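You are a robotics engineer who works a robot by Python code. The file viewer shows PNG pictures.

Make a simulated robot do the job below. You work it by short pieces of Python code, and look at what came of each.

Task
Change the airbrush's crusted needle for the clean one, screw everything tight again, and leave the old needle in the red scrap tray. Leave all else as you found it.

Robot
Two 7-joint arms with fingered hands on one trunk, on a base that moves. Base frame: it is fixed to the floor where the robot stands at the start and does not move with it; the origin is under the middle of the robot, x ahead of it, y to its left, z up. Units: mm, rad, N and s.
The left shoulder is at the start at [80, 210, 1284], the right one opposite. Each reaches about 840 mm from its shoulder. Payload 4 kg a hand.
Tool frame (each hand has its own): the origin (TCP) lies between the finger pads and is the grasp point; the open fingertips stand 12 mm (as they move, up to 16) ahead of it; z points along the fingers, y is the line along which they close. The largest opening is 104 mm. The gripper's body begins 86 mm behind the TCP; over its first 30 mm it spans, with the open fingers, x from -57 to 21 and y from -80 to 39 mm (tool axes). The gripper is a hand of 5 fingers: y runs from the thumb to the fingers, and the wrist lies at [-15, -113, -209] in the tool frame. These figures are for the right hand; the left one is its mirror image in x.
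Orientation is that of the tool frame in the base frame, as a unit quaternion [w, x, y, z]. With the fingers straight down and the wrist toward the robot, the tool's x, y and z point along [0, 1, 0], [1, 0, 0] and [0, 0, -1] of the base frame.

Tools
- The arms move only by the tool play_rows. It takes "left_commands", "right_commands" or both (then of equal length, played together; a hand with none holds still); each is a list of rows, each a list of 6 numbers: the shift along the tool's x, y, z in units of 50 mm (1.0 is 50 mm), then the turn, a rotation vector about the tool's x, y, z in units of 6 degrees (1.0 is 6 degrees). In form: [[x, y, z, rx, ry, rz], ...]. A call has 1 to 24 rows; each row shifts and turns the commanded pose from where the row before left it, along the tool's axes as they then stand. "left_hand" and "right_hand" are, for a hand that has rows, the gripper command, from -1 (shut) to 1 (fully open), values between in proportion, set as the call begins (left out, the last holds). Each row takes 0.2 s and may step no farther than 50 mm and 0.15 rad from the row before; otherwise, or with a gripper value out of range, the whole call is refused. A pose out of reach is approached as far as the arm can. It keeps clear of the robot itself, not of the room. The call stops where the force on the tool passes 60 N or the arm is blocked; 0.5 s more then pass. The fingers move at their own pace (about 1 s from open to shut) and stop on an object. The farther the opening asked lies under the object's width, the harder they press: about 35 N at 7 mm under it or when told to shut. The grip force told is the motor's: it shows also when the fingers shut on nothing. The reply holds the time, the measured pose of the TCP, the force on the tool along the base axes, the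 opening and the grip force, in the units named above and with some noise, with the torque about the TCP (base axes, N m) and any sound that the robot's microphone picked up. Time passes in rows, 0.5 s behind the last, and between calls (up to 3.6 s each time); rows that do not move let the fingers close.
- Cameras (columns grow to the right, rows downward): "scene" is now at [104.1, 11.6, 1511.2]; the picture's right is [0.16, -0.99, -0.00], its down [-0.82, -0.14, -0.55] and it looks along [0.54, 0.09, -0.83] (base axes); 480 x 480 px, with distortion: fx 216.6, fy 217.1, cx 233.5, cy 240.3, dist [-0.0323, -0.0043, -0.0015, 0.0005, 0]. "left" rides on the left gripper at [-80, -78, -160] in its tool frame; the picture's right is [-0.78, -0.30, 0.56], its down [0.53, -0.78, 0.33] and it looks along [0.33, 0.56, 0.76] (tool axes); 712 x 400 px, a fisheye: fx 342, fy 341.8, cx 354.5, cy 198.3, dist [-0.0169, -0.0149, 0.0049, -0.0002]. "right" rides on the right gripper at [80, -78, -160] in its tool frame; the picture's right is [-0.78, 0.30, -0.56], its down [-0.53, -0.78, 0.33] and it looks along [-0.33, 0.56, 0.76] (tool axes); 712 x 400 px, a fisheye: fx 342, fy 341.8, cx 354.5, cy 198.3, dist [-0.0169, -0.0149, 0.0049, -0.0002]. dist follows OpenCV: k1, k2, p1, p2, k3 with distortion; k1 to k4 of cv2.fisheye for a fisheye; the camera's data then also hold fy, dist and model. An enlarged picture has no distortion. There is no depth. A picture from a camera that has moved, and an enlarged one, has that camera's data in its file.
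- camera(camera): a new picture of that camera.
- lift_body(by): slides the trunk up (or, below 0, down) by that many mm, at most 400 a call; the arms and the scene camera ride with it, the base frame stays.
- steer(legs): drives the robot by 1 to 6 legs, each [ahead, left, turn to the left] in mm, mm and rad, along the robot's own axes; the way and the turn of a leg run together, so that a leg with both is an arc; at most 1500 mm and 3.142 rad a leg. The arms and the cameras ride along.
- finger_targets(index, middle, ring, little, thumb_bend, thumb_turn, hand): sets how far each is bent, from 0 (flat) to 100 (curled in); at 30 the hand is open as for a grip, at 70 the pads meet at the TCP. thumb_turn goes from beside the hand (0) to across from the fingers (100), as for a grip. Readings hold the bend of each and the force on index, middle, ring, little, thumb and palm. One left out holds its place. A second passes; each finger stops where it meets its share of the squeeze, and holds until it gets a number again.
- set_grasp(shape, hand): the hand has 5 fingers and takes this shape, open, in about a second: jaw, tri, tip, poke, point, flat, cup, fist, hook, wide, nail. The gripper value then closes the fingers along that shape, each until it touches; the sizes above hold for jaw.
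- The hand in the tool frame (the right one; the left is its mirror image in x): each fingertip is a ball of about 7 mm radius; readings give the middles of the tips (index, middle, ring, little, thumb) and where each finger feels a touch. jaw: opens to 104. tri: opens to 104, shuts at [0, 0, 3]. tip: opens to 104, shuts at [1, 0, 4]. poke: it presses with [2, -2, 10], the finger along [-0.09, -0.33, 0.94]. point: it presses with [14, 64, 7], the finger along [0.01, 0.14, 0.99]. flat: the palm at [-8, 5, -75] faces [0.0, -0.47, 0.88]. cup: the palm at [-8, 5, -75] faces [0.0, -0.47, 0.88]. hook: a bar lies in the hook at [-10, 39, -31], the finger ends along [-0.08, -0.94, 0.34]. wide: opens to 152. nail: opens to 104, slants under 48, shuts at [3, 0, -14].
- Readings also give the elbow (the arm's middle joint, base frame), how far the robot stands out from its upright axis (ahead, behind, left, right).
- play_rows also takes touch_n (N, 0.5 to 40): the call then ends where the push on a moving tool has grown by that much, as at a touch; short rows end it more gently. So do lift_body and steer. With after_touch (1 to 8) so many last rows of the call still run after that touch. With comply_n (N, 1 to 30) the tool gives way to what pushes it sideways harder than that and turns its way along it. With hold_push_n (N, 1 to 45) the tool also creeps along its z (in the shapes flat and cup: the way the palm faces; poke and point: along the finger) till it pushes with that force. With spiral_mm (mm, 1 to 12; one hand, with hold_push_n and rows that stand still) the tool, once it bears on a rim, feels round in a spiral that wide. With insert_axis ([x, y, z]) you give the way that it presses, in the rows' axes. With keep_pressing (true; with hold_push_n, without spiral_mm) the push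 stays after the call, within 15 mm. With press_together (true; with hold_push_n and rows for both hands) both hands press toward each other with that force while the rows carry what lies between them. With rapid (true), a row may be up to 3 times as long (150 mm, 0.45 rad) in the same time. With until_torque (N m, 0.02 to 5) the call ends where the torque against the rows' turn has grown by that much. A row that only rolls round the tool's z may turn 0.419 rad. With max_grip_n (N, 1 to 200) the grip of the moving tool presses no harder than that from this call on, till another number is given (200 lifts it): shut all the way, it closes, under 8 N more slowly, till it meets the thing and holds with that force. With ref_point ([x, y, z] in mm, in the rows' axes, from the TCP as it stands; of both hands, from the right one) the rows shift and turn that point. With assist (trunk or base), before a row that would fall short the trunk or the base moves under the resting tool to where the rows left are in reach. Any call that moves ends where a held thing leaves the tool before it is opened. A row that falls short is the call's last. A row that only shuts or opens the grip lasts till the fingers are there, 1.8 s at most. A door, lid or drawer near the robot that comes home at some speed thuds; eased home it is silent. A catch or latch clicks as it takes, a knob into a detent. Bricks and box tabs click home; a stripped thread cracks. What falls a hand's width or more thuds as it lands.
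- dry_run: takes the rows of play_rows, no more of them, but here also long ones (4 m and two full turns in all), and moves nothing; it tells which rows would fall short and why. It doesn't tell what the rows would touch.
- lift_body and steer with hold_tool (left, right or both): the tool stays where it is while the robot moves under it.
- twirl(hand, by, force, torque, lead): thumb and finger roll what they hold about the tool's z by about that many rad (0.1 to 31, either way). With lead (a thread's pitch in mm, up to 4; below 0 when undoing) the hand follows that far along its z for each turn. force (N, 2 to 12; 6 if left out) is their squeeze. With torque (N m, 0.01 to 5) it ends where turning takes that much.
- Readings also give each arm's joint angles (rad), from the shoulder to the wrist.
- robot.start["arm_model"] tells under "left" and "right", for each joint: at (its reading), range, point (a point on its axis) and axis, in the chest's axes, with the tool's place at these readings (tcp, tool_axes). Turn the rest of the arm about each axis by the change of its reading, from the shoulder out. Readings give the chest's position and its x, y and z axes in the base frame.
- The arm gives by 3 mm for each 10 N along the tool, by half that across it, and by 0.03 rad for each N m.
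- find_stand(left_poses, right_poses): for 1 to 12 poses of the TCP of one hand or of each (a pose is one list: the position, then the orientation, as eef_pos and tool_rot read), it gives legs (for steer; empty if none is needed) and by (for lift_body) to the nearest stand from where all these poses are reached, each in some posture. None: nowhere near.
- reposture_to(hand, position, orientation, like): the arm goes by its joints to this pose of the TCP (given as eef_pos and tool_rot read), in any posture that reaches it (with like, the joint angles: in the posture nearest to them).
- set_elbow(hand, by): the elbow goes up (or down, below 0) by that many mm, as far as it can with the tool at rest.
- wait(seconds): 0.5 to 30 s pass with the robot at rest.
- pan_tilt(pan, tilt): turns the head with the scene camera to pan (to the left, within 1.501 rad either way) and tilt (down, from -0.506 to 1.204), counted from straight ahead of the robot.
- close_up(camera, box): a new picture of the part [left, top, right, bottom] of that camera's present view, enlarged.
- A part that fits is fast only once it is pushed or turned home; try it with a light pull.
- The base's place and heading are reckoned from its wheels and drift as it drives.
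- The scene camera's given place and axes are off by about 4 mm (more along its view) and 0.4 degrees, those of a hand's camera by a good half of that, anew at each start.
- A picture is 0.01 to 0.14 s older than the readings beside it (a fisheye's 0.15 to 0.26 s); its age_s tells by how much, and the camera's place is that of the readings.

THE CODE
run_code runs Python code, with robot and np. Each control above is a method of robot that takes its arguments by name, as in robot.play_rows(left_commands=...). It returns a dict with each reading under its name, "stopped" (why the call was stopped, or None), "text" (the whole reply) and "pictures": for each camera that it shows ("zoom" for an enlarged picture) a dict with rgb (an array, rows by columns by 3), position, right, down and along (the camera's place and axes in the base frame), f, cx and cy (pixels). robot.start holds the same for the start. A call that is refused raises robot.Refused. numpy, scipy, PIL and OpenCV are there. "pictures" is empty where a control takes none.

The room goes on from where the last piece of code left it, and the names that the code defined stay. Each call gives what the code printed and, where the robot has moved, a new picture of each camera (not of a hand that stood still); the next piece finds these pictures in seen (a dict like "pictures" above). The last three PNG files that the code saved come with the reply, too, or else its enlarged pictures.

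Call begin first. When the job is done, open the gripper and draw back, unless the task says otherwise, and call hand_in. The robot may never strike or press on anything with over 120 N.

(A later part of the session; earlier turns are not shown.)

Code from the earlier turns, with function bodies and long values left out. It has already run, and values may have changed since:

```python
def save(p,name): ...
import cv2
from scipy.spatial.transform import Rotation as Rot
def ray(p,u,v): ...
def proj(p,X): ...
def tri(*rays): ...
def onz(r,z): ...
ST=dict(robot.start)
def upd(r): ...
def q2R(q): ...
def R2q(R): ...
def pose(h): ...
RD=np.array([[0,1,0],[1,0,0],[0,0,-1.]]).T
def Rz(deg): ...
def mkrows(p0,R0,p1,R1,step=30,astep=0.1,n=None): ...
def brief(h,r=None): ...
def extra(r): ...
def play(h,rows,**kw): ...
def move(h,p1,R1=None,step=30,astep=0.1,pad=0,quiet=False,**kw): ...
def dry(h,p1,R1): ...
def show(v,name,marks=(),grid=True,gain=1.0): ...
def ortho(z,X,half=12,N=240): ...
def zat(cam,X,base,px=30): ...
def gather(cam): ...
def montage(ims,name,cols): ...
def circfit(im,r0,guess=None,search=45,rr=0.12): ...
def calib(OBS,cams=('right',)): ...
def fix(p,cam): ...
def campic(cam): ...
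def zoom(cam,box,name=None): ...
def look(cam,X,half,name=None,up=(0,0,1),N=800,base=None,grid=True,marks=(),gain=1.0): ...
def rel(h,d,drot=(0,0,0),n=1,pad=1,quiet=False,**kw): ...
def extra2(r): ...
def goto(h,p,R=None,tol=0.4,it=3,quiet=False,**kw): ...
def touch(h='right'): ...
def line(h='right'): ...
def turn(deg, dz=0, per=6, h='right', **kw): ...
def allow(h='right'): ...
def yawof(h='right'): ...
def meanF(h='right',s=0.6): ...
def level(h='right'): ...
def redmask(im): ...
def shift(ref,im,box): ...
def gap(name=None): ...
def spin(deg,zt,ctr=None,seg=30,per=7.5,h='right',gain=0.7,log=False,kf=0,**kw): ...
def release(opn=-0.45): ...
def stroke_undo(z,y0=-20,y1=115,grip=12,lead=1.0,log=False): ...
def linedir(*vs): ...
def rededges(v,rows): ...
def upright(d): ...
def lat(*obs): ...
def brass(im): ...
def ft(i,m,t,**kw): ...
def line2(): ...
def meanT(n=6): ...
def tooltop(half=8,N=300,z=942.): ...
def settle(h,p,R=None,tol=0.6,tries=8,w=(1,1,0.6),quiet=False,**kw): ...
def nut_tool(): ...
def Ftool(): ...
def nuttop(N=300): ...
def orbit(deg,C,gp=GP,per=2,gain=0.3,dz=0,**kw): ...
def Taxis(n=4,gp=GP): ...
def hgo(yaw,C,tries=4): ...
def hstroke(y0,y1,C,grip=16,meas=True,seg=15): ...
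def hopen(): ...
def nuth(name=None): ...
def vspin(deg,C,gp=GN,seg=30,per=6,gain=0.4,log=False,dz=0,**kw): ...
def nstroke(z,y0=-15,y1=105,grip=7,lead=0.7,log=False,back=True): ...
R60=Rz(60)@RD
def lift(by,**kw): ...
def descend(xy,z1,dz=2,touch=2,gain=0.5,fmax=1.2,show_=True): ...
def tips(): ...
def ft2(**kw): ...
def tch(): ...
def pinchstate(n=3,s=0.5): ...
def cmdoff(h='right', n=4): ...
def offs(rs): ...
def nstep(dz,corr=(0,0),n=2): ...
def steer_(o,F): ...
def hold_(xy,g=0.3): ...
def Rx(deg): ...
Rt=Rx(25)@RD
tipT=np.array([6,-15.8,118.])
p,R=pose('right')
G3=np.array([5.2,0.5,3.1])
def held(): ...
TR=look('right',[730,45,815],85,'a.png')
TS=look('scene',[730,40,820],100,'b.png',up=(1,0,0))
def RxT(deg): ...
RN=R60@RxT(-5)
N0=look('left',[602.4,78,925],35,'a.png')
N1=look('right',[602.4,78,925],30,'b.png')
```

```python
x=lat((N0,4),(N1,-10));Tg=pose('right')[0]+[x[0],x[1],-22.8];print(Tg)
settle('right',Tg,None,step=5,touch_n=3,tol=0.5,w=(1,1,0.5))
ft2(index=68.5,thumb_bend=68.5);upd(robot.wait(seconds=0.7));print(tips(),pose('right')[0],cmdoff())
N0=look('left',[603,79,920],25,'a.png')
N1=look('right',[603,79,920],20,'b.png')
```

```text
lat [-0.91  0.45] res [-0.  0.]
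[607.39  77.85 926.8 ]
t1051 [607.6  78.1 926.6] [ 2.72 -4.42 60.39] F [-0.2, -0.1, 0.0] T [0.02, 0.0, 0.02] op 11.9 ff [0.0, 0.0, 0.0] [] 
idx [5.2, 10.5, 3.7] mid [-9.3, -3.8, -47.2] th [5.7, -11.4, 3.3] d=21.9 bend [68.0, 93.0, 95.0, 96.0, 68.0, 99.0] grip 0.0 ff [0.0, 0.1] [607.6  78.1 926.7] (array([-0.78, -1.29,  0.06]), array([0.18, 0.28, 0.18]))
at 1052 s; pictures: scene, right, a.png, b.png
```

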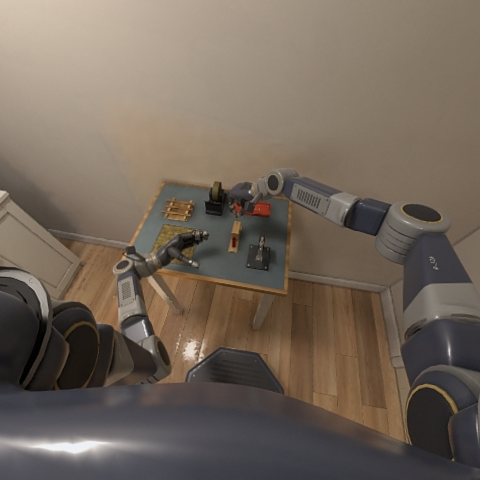

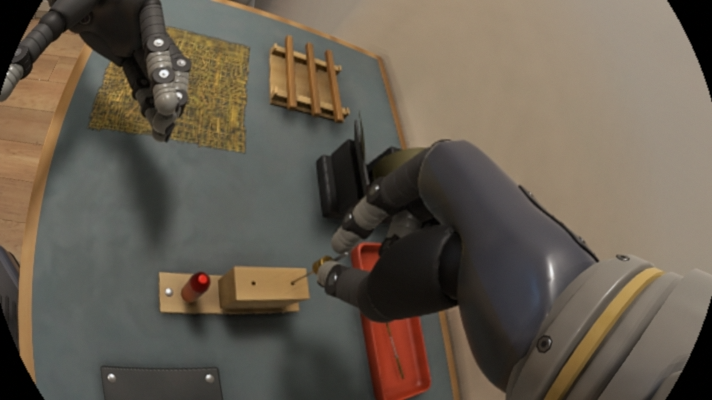

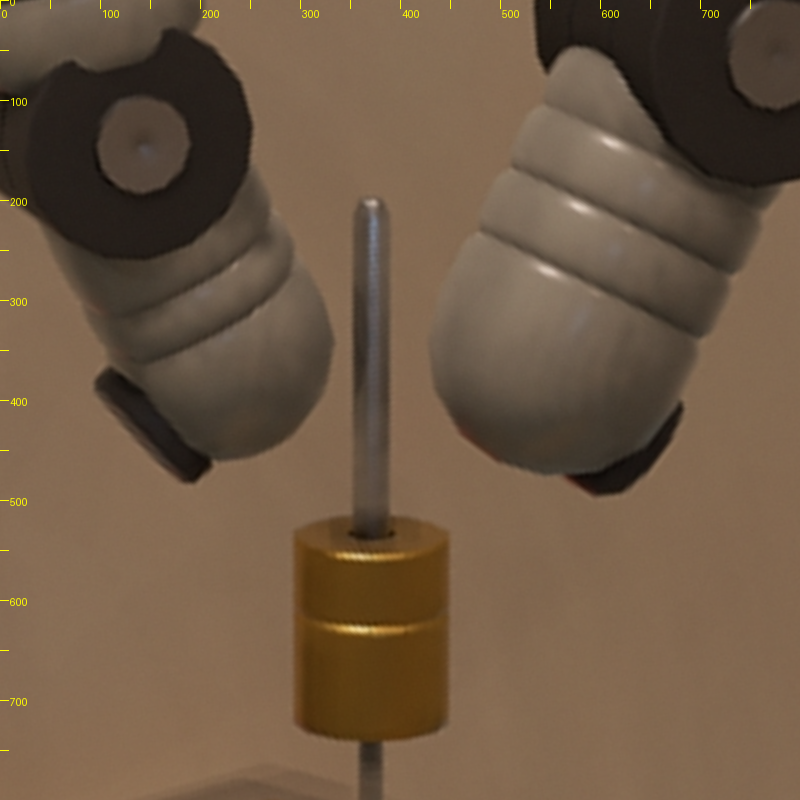

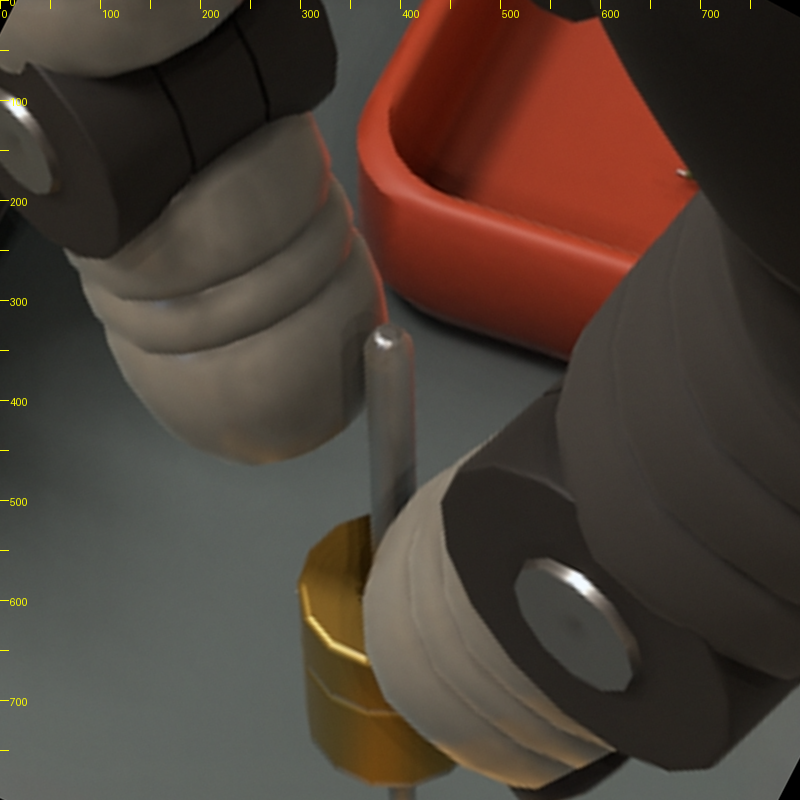

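```python
x=lat((N0,-10),(N1,16));R=pose('right')[1];e=R.T@[x[0],x[1],0];print(e)
Tg=pose('right')[0]+R@[e[0]*0.9,0,0];print(Tg)
for k in range(10):
    p,R=pose('right');d=R.T@(Tg-p)
    if abs(d[0])<0.35 and abs(d[1])<0.9 and abs(d[2])<1.2: break
    rel('right',0.5*(Tg-p),pad=1,quiet=True)
upd(robot.wait(seconds=0.7));print(k,tips(),pose('right')[0],cmdoff())
N0=look('left',[603,79,920],25,'a.png')
N1=look('right',[603,79,920],20,'b.png')
```

```text
lat [ 1.23 -0.39] res [-0.  0.]
[-1.26  0.27  0.02]
[608.59  77.54 926.7 ]
5 idx [5.2, 10.5, 3.7] mid [-9.3, -3.8, -47.2] th [5.7, -11.4, 3.3] d=21.9 bend [68.0, 93.0, 95.0, 96.0, 68.0, 99.0] grip 0.1 ff [0.0, 0.1] [608.7  77.8 926. ] (array([-1.13, -0.62,  0.14]), array([0.18, 0.18, 0.28]))
at 1056 s; pictures: scene, a.png, b.png
```

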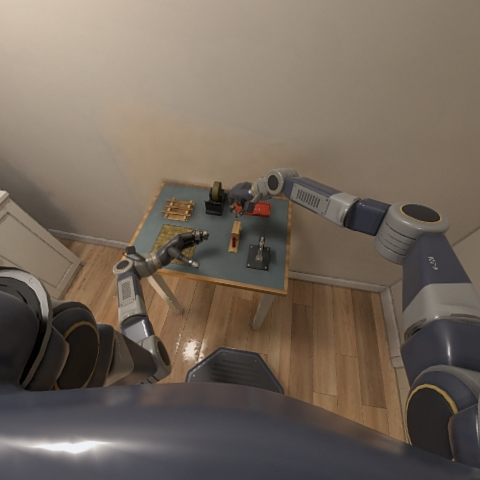

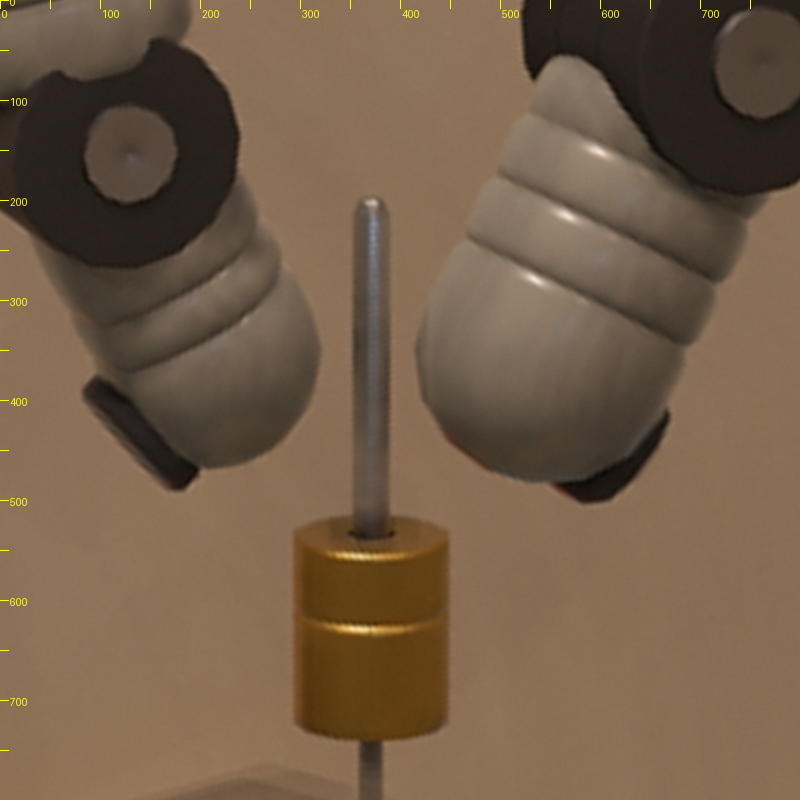

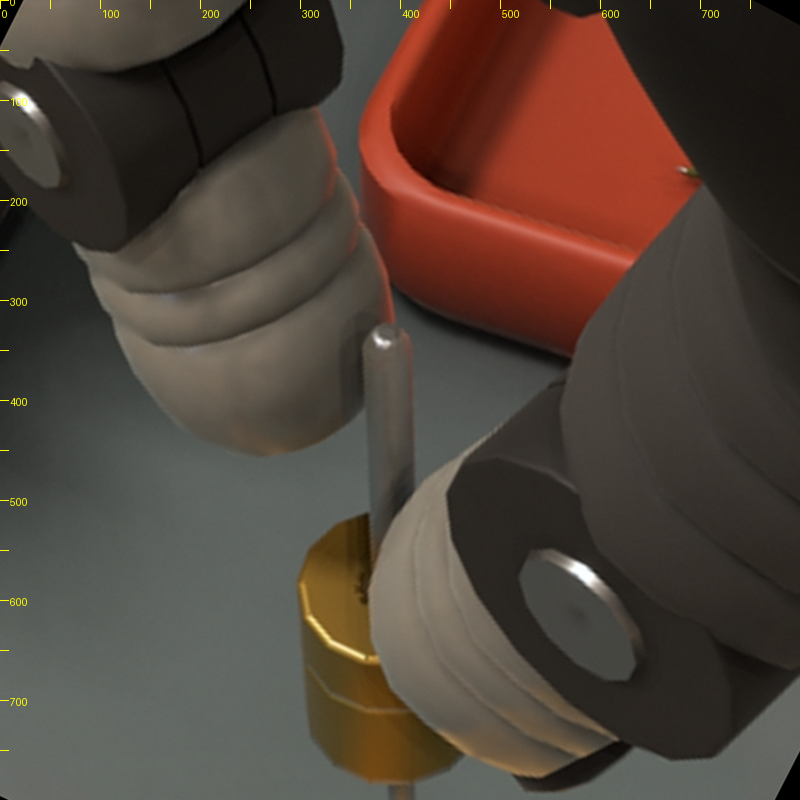

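```python
for a,b in ((69.6,69.6),(70.4,70.4),(71.0,71.0),(71.4,71.4),(71.8,71.8)):
    ft2(index=a,thumb_bend=b);print(a,b,tips())
    if min(ST['right_finger forces'][0],ST['right_finger forces'][4])>1.0:
        f=pinchstate(2,0.8)
        if min(f)>1.8: break
pinchstate(4,0.6)
N0=look('left',[603,79,920],25,'a.png')
N1=look('right',[603,79,900],30,'b.png')
```

```text
69.6 69.6 idx [6.2, 8.3, 4.5] mid [-9.3, -3.8, -47.2] th [5.2, -10.4, 2.5] d=18.8 bend [69.0, 93.0, 95.0, 96.0, 69.0, 99.0] grip 0.1 ff [0.1, 0.0]
70.4 70.4 idx [5.8, 6.7, 4.1] mid [-9.3, -3.8, -47.2] th [4.6, -9.1, 3.6] d=15.9 bend [69.0, 93.0, 95.0, 96.0, 70.0, 99.0] grip 0.0 ff [0.1, 0.2]
71.0 71.0 idx [5.6, 7.5, 3.6] mid [-9.3, -3.8, -47.2] th [5.3, -6.0, 3.6] d=13.5 bend [70.0, 93.0, 95.0, 96.0, 71.0, 99.0] grip 2.7 ff [2.5, 3.4]
t1060 [607.2  76.7 925.8] Ftool [-0.28 -1.02 -0.28] idx [4.9, 7.7, 3.0] th [5.3, -6.0, 3.6] ff 2.8 4.0 touch [[5.8, 2.2, 2.8], [6.2, -0.4, 2.8]]
t1062 [607.2  76.7 925.8] Ftool [-0.21 -1.05 -0.25] idx [4.9, 7.7, 3.0] th [5.3, -6.0, 3.6] ff 2.8 4.0 touch [[5.9, 2.1, 3.0], [6.2, -0.2, 2.5]]
at 1062 s; pictures: scene, right, a.png, b.png
```

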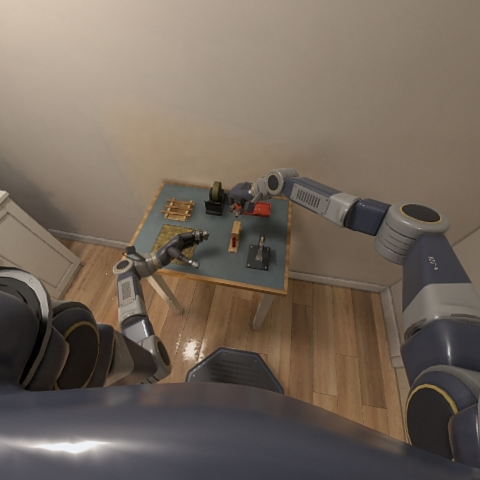

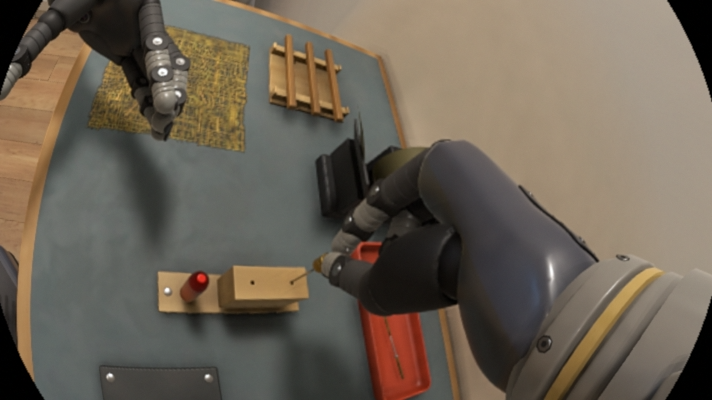

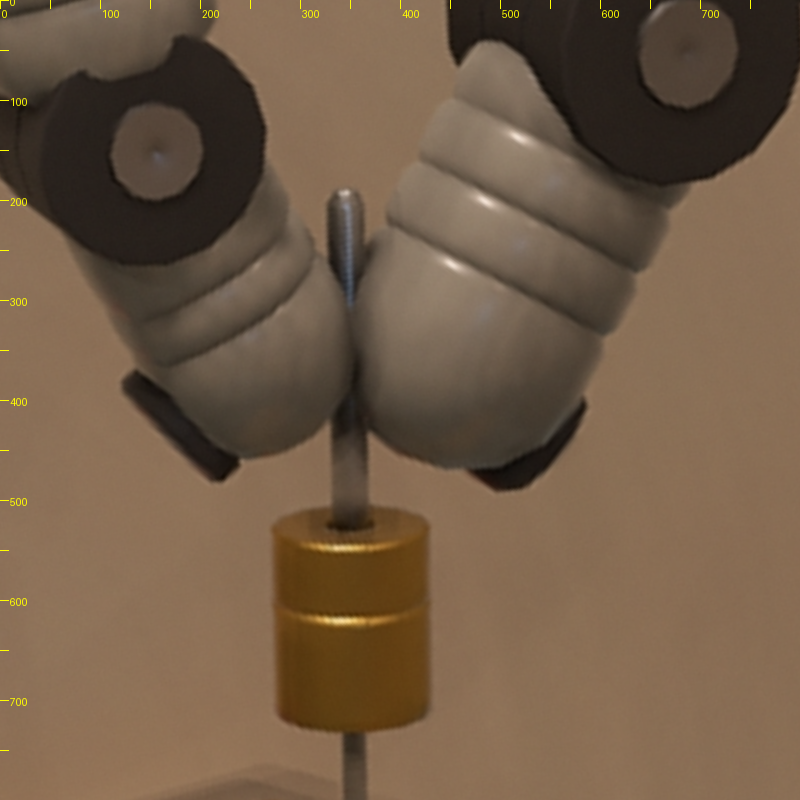

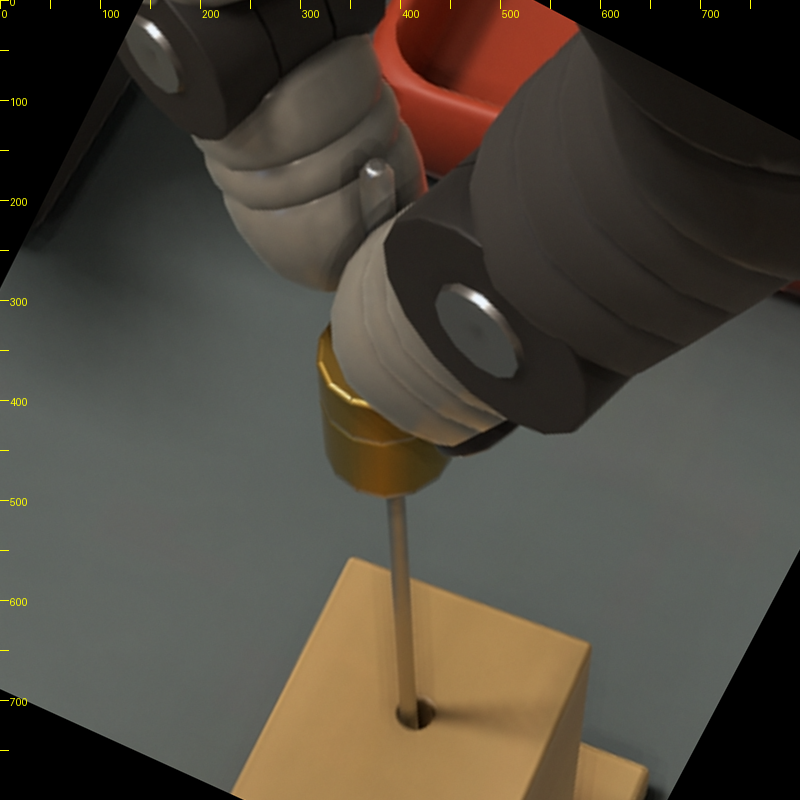

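```python
o,F,st=nstep(3,(0.3,-1.6))
XY=pose('right')[0][:2].copy()
pinchstate(4,0.5)
for i in range(5):
    o,F,st=nstep(5,hold_(XY,0.2))
    if o is None or st or abs(o)>1.8: break
pinchstate(6,0.8)
N0=look('left',[603,79,920],45,'a.png')
N1=look('right',[603,79,900],30,'b.png')
```

```text
[606.3  75.7 929.7] off 0.7 Ft [0.37 0.39 0.26] x 4.9 6.0 ff 3.4 3.4 
t1066 [606.3  75.7 929.6] Ftool [ 0.07 -0.17  0.29] idx [4.9, 7.7, 3.0] th [6.0, -4.9, 2.1] ff 3.3 3.4 touch [[6.0, 3.0, 3.2], [5.9, 0.9, 3.3]]
[606.2  76.7 933.8] off 0.45 Ft [-0.3   0.65  0.19] x 4.9 6.0 ff 3.4 3.3 
[606.1  74.8 939.2] off 0.6 Ft [ 0.37  0.17 -0.07] x 4.9 6.0 ff 3.4 3.4 
[606.7  74.9 942.9] off 0.62 Ft [-0.42 -0.18 -0.21] x 4.9 6.0 ff 3.4 3.4 
[606.5  77.2 948.9] off 0.52 Ft [-0.17 -0.43  0.04] x 4.9 6.0 ff 3.3 3.5 
[607.2  75.5 953.5] off 0.57 Ft [-0.4  -0.11  0.04] x 4.9 6.0 ff 3.3 3.4 
t1077 [607.1  75.5 953.4] Ftool [ 0.05 -0.04  0.02] idx [4.9, 7.7, 3.0] th [6.0, -4.9, 2.1] ff 3.5 3.3 touch [[6.2, 2.6, 3.2], [6.0, 0.7, 2.9]]
at 1077 s; pictures: scene, right, a.png, b.png
```

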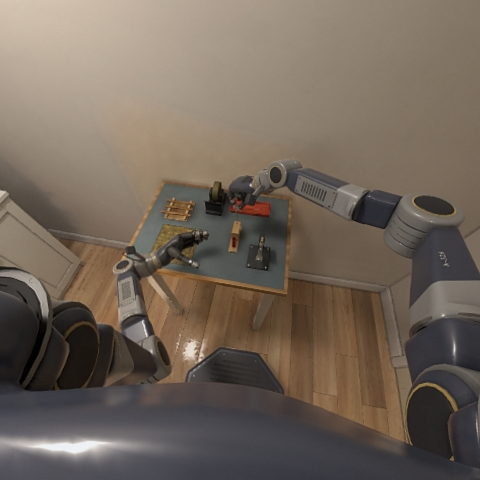

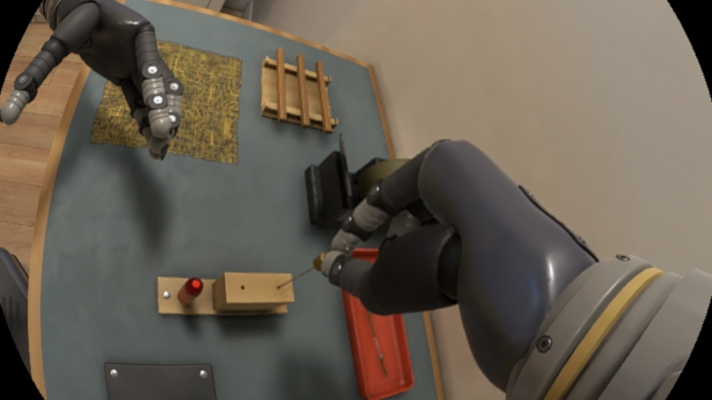

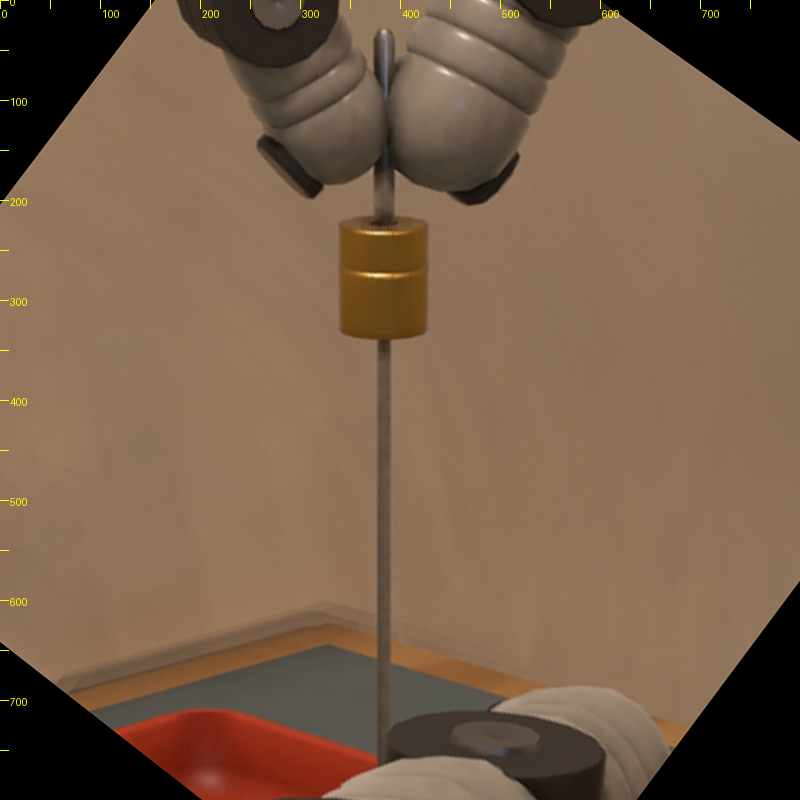

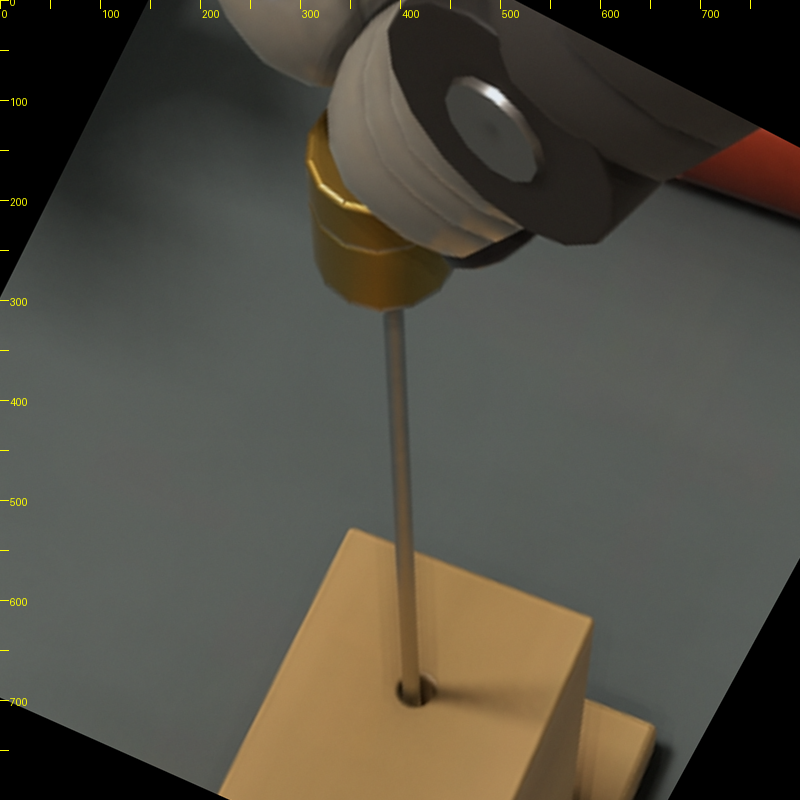

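```python
for i in range(5):
    o,F,st=nstep(6,hold_(XY,0.2))
    if o is None or st or abs(o)>1.6: raise SystemExit
N1=look('right',[603,79,880],35,'c.png')
p=pose('right')[0]
move('right',[p[0],p[1],1072],None,step=8,quiet=True);o,F,st=nstep(0)
move('right',[494,-22.5,1072],None,step=8,quiet=True,pad=2);o,F,st=nstep(0)
print(ST['right_joint angles'],ST['right_elbow'])
N0=look('left',[488.8,-21,1000],85,'a.png')
N1=look('right',[488.8,-21,970],35,'b.png')
```

```text
[605.9  77.5 960.4] off 0.85 Ft [ 0.14  0.04 -0.42] x 4.9 6.0 ff 3.5 3.3 
[605.8  75.9 965.7] off 0.2 Ft [-0.31  0.14  0.16] x 4.9 6.0 ff 3.3 3.3 
[605.9  74.8 972.9] off 0.77 Ft [-0.21 -0.22 -0.17] x 4.9 6.0 ff 3.4 3.3 
[606.8  74.2 979.1] off 0.65 Ft [ 0.   -0.03 -0.07] x 4.9 6.0 ff 3.4 3.5 
[606.8  77.8 983.5] off 0.42 Ft [ 0.06  0.27 -0.26] x 4.9 6.0 ff 3.3 3.5 
[ 606.1   75.8 1071.2] off 0.38 Ft [ 0.01 -0.03 -0.08] x 4.9 6.0 ff 3.3 3.4 
[ 492.9  -22.3 1073.4] off 0.67 Ft [-0.12  0.02  0.02] x 4.9 6.0 ff 3.3 3.5 
[0.66, 1.651, -1.707, 1.7, 1.66, -0.691, -0.038] [302.3, -409.1, 1316.2]
at 1092 s; pictures: scene, right, c.png, a.png, b.png
```

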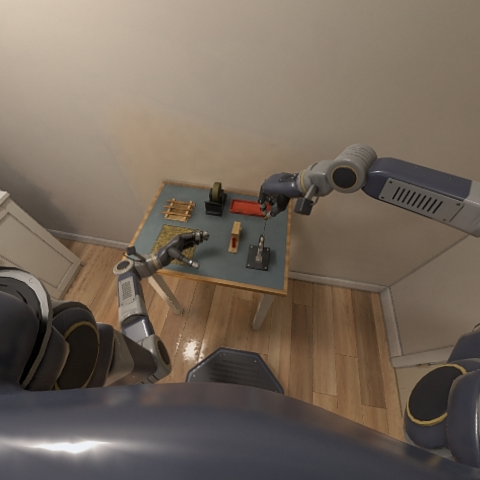

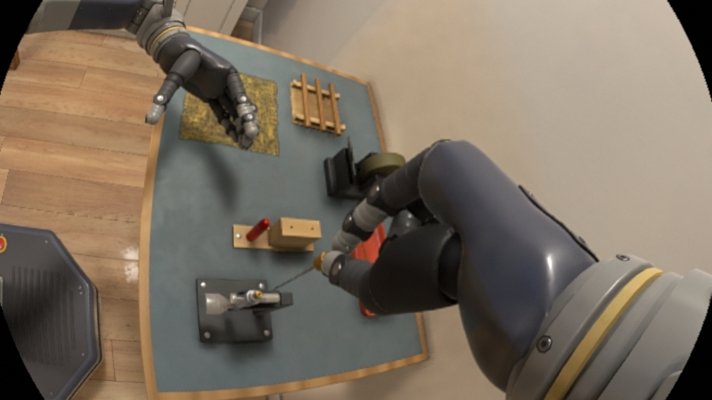

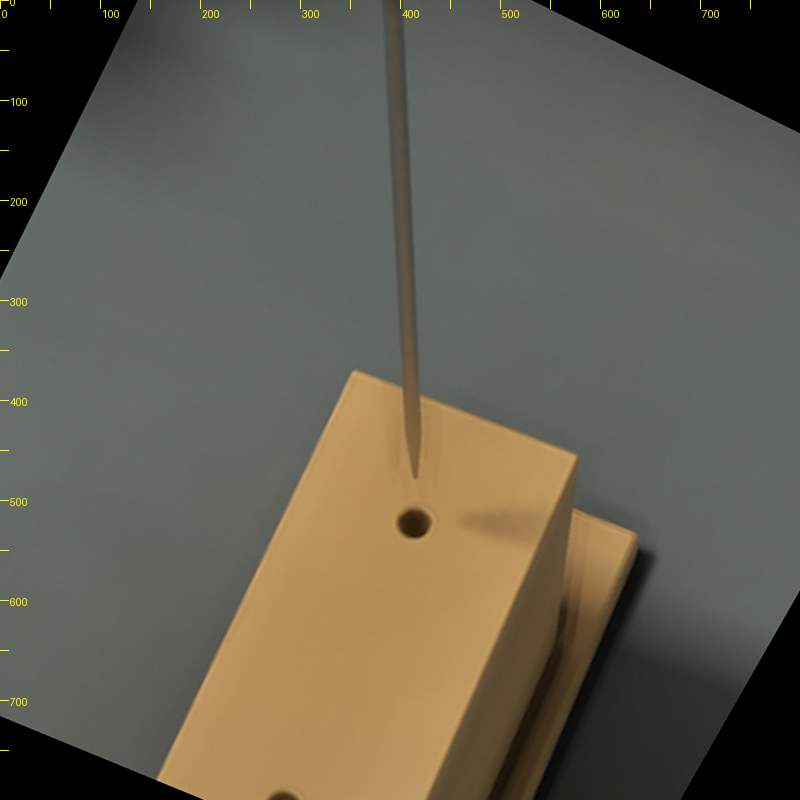

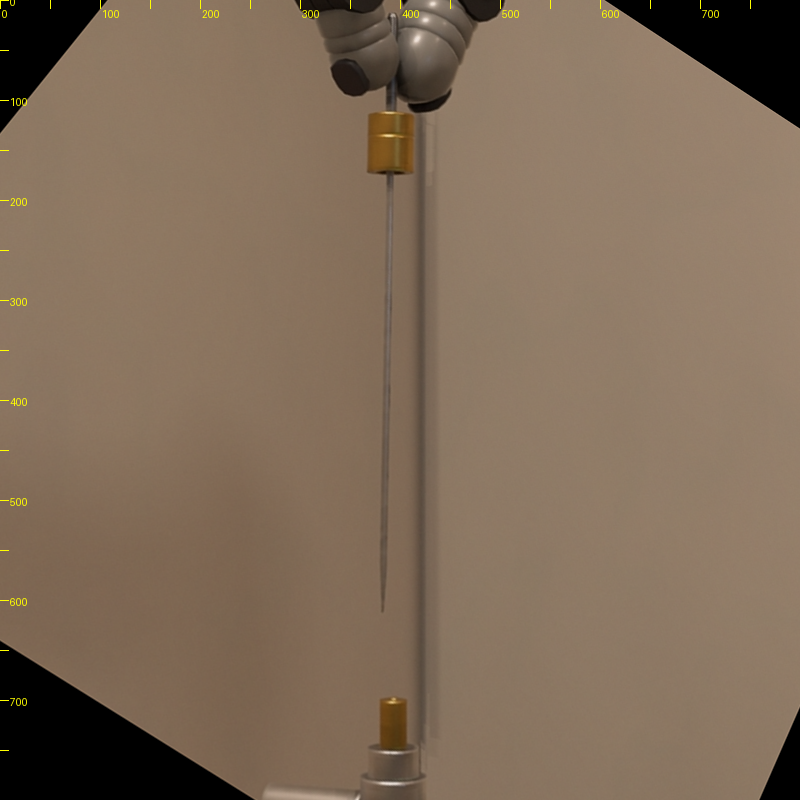

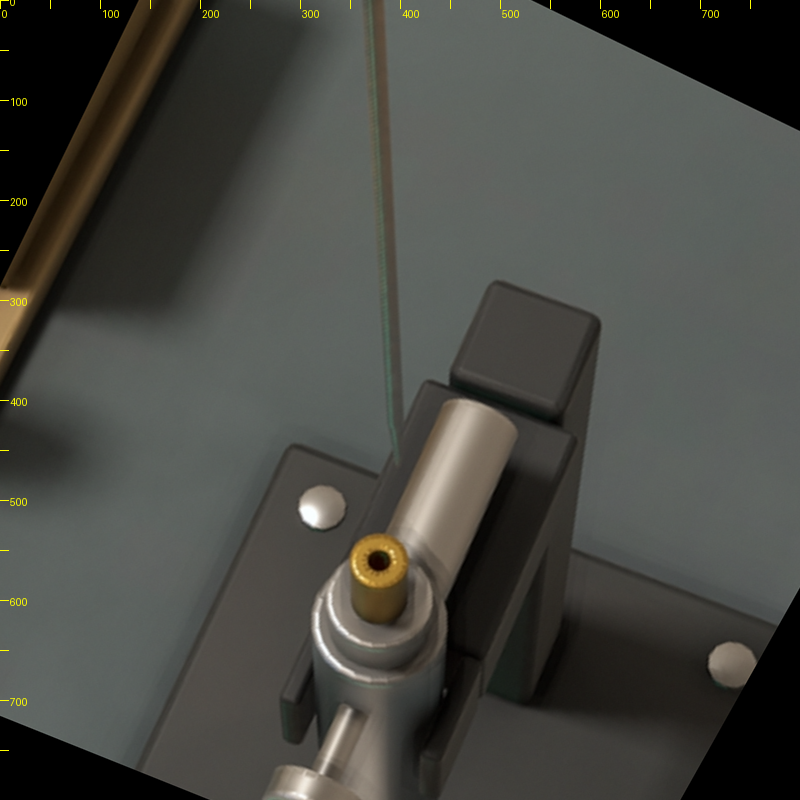

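```python
np.set_printoptions(precision=3)
d=linedir((N0,(392,15),(383,612)),(N1,(374,0),(398,467)));print(d)
np.set_printoptions(precision=2)
tp=tri(ray(N0,383,612),ray(N1,398,467));ho=tri(ray(N0,393,700),ray(N1,379,560));print(tp,ho)
p,R=pose('right');U=upright(d)
HOLE=ho[0].copy()
tgt=HOLE+[0,0,6]+U@(p-tp[0]);print(tgt)
move('right',tgt+[0,0,6],U@R,step=4,astep=0.01,pad=1,quiet=True)
settle('right',tgt,None,step=3,tol=0.6,tries=3);nstep(0)
N0=look('left',HOLE+[0,0,6],14,'a.png')
N1=look('right',HOLE+[0,0,4],10,'b.png')
N2=look('left',[488.8,-21,1000],85,'c.png')
```

```text
[-0.021  0.013  1.   ]
(array([490.87, -20.1 , 954.4 ]), [1.49, 1.49]) (array([488.43, -19.07, 936.17]), [1.27, 1.27])
[ 492.94  -22.85 1061.06]
t1096 [ 494.7  -22.9 1061.1] [ 3.82 -4.16 60.27] F [-0.7, 0.7, -0.7] T [0.0, 0.03, -0.01] op 0.0 ff [3.4, 0.0, 3.4] [' [[6.3, 2.6, 2.1], -, -, -, [6.3, 0.8, 2.9]]'] 
[ 494.7  -22.7 1061. ] off 0.52 Ft [ 0.03 -0.21  0.06] x 4.9 6.0 ff 3.3 3.4
at 1097 s; pictures: scene, right, a.png, b.png, c.png
```

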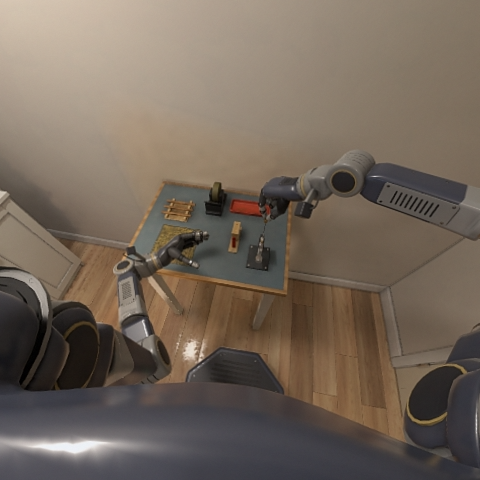

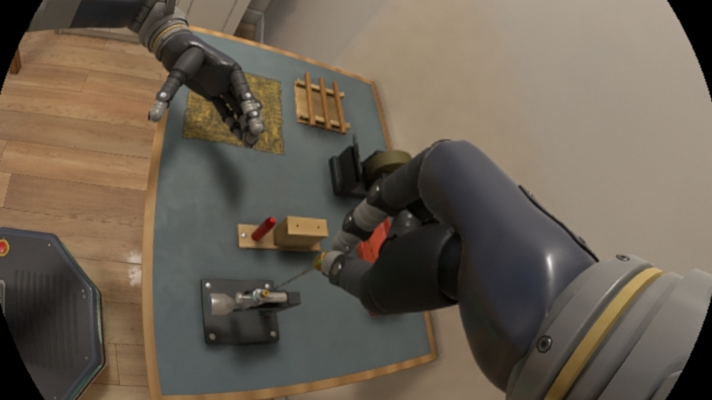

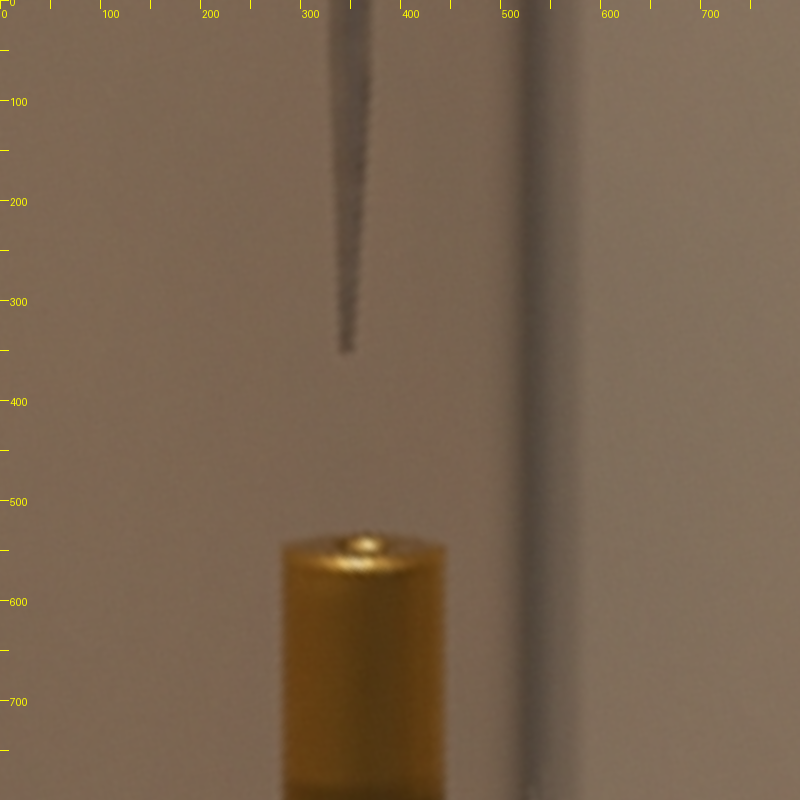

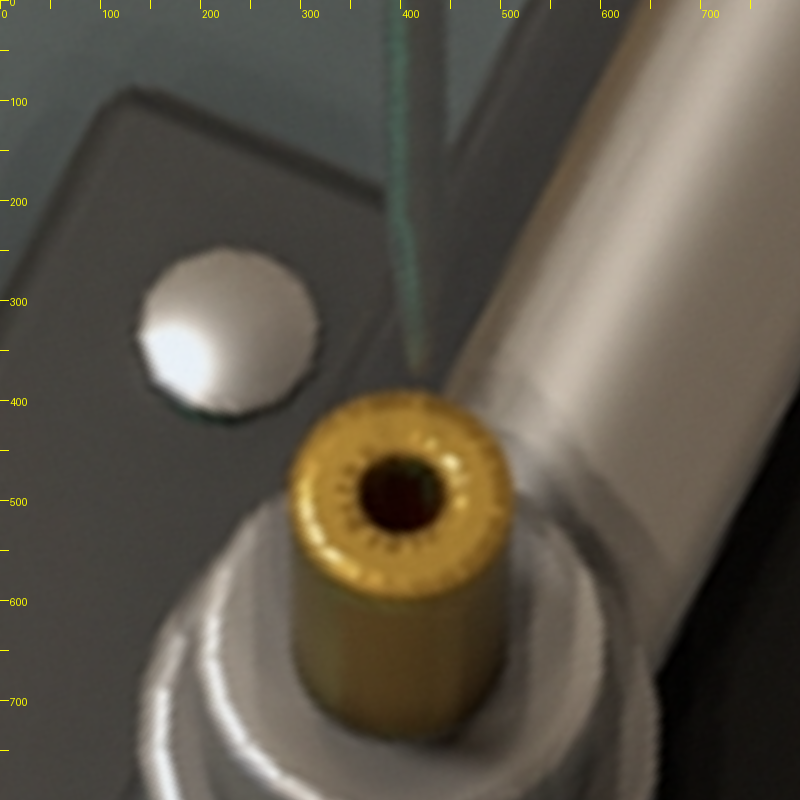

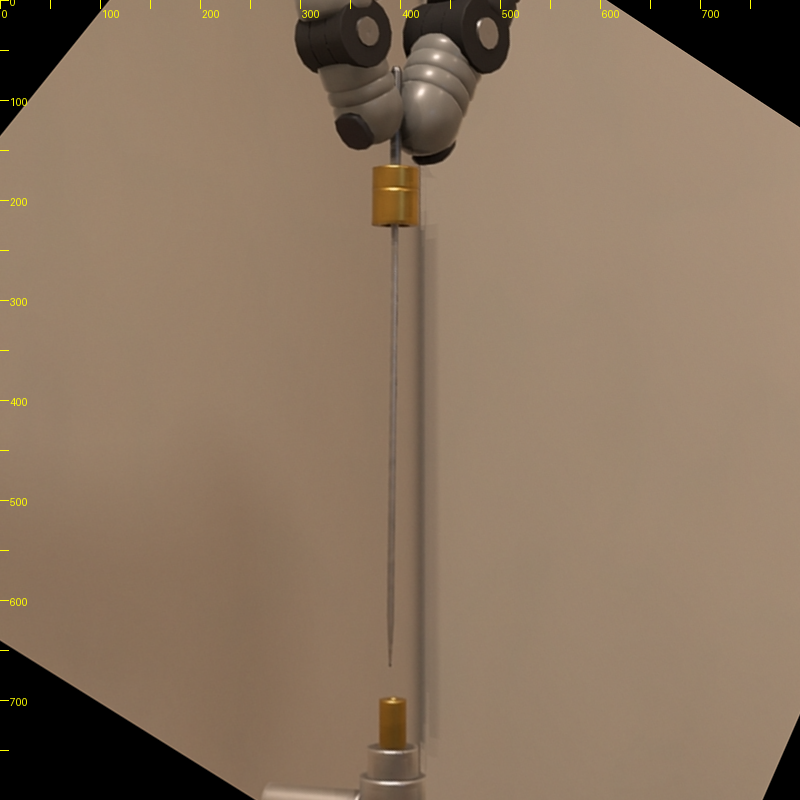

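```python
import inspect
pinchstate(2)
p=pose('right')[0];print(p)
rel('right',[-0.5,0.2,-3.5],n=3,pad=0,quiet=True);upd(robot.wait(seconds=0.8));print(pose('right')[0])
N0=look('left',HOLE+[0,0,4],12,'a.png');N1=look('right',HOLE+[0,0,3],10,'b.png')
print(N0['mmpp'],N1['mmpp'],N0['right'],N1['right'],N1['down'])
```

```text
t1098 [ 494.7  -22.8 1061.1] Ftool [ 0.1  -0.12  0.26] idx [4.9, 7.7, 3.0] th [6.0, -4.9, 2.1] ff 3.3 3.4 touch [[5.8, 3.0, 2.4], [6.0, 1.0, 2.7]]
[ 494.7  -22.8 1061.1]
[ 493.6  -22.  1057.9]
0.03 0.025 [-0.94 -0.34  0.  ] [ 0.39 -0.92  0.  ] [-0.84 -0.36 -0.41]
at 1099 s; pictures: scene, a.png, b.png
```

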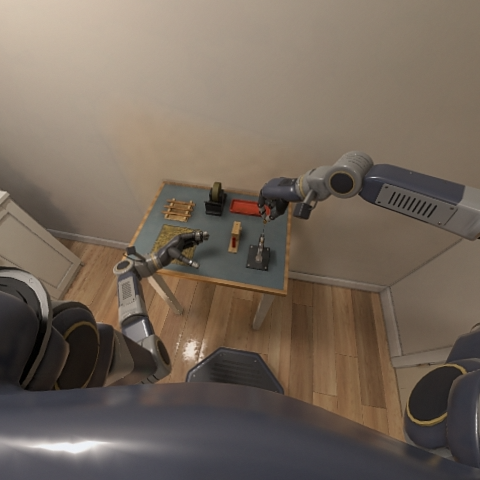

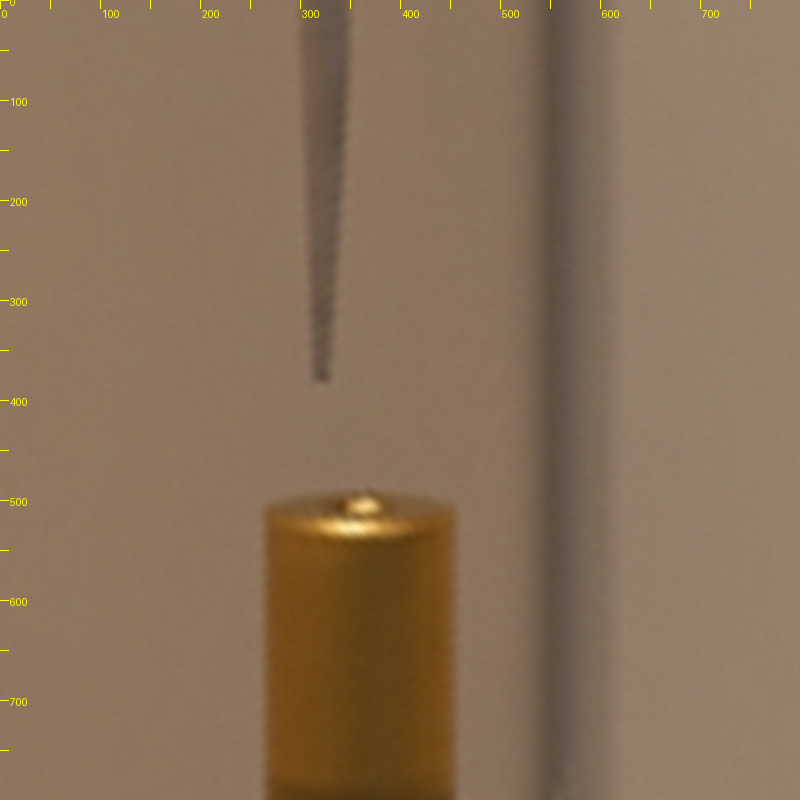

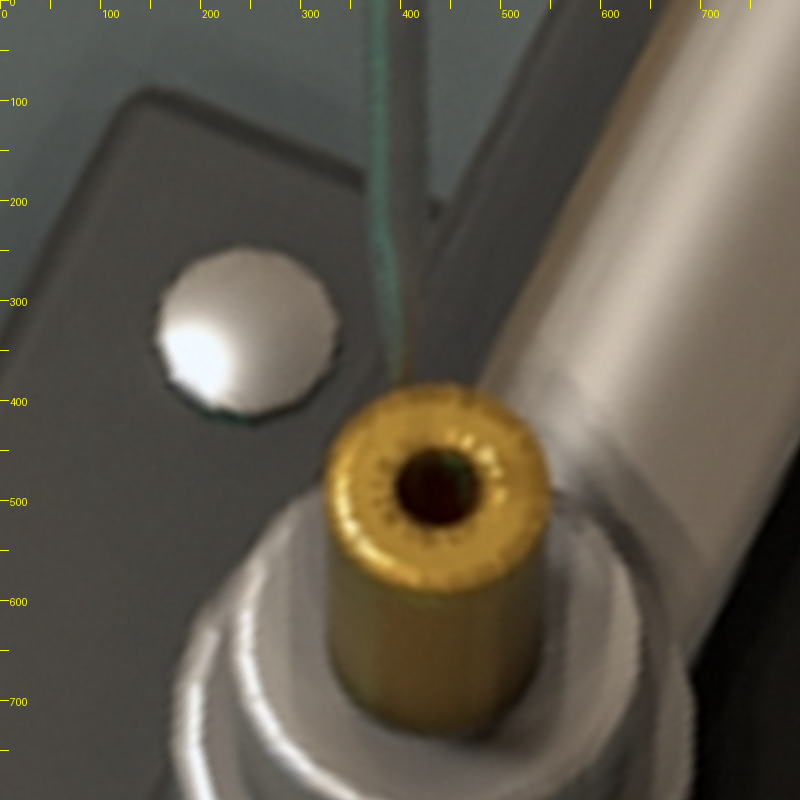

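```python
def tipL(v):
    g=cv2.GaussianBlur(v['rgb'].astype(np.float32),(0,0),2)
    m=brass(v['rgb'])
    rows=np.where(m[:,150:520].sum(1)>120)[0]; r0=rows[0]
    seg=m[r0+60:r0+160,150:520].mean(0)>0.3; c=np.where(seg)[0]; cs=150+(c[0]+c[-1])/2
    R_=g[...,0]; pts=[]
    for y in range(20,r0-20,4):
        row=R_[y,200:500]; bg=np.median(row); d=bg-row
        if d.max()<12: break
        w=np.clip(d-0.5*d.max(),0,None); pts.append((y,200+(w*np.arange(300)).sum()/w.sum()))
    pts=np.array(pts); k=np.polyfit(pts[:,0],pts[:,1],1)
    return np.polyval(k,pts[-1,0]),pts[-1,0],cs,r0,k[0]
def holeR(v):
    g=cv2.GaussianBlur(v['rgb'].astype(np.float32),(0,0),2)
    m=((g[...,0]>140)&(g[...,0]-g[...,2]>70)).astype(np.uint8)
    m=cv2.morphologyEx(m,cv2.MORPH_OPEN,np.ones((7,7),np.uint8))
    cs,_=cv2.findContours(m,cv2.RETR_EXTERNAL,cv2.CHAIN_APPROX_NONE)
    c=max(cs,key=cv2.contourArea); h=cv2.convexHull(c); x,y,w,hh=cv2.boundingRect(h)
    return x+w/2,y+hh/2,w,hh
print(tipL(N0),holeR(N1))
def tooldir(v,u,w):
    return v['pose'][1].T@ray(v,u,w)[1]
TIPD=tooldir(N1,403,388);print(TIPD)
def both(names=('a.png','b.png')):
    global N0,N1
    N0=look('left',HOLE+[0,0,4],12,names[0]);N1=look('right',HOLE+[0,0,3],10,names[1])
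    tl=tipL(N0);hr=holeR(N1)
    d=N1['pose'][1]@TIPD; u=400+N1['f']*(d@N1['right'])/(d@N1['along']); w=400+N1['f']*(d@N1['down'])/(d@N1['along'])
    print('L',np.round(tl,2),'h',round((tl[3]+18-tl[1])*N0['mmpp'],1),'R hole',hr,'tip',round(u),round(w))
    return lat((N0,tl[2]-tl[0]),(N1,hr[0]-u))
rel('right',[-0.5,-0.9,-1.0],n=2,pad=0,quiet=True);upd(robot.wait(seconds=0.8));print(pose('right')[0])
e=both()
```

```text
(np.float64(320.42614413679706), np.float64(380.0), np.float64(360.0), np.int64(512), np.float64(-0.02838252772731466)) (429.5, 492.5, 203, 189)
[-0.26  0.24  0.93]
[ 491.6  -24.  1058. ]
L [369.65 416.   359.   512.    -0.02] h 3.4 R hole (402.5, 469.0, 209, 186) tip 409 428
lat [0.24 0.29] res [-0.  0.]
at 1101 s; pictures: scene, a.png, b.png
```

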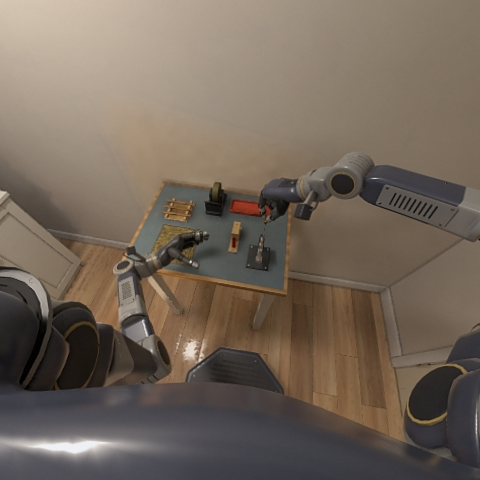

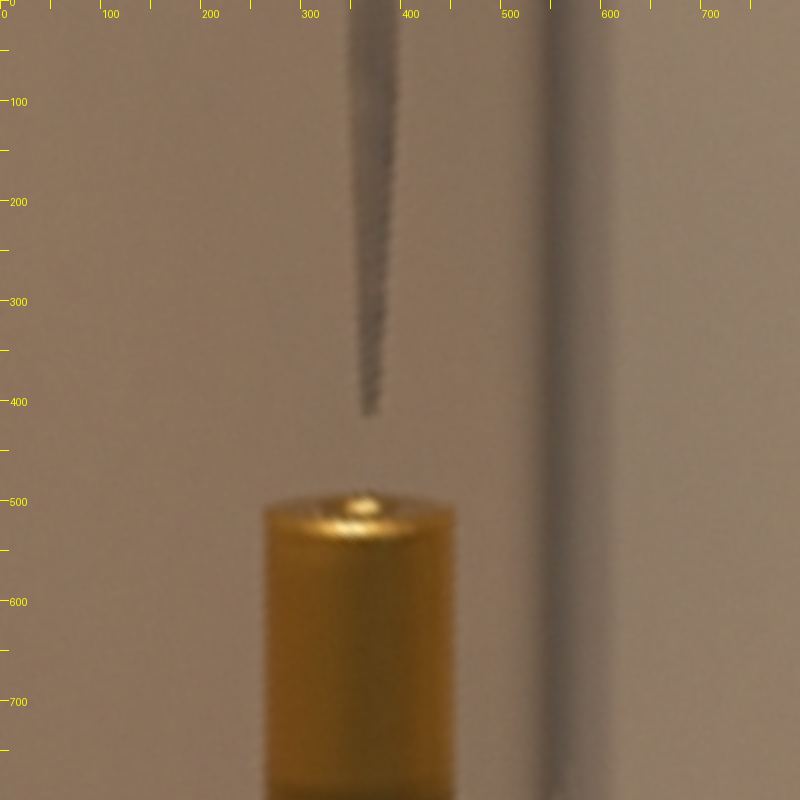

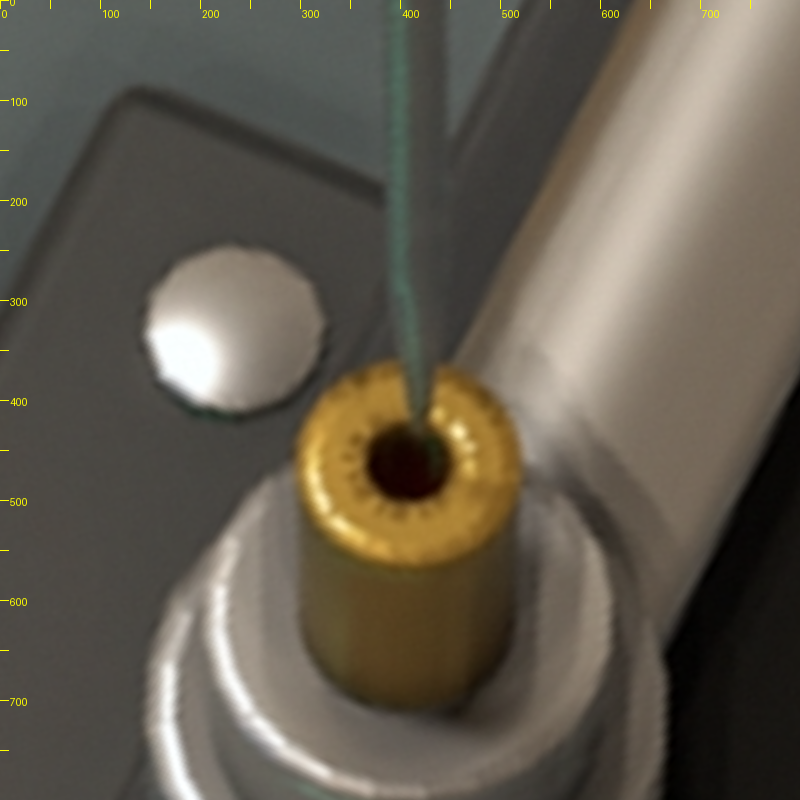

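```python
TIPD=tooldir(N1,419-5,428)  # holeR reads ~5 px left of the true centre
rel('right',[0.15,0.25,-1.7],n=2,pad=0,quiet=True);upd(robot.wait(seconds=0.8));print(pose('right')[0])
e=both()
```

```text
[ 492.4  -23.1 1055.9]
L [354.57 472.   359.   511.    -0.02] h 1.7 R hole (437.5, 503.0, 189, 180) tip 422 470
lat [ 0.   -0.41] res [-0. -0.]
at 1102 s; pictures: scene, a.png, b.png
```

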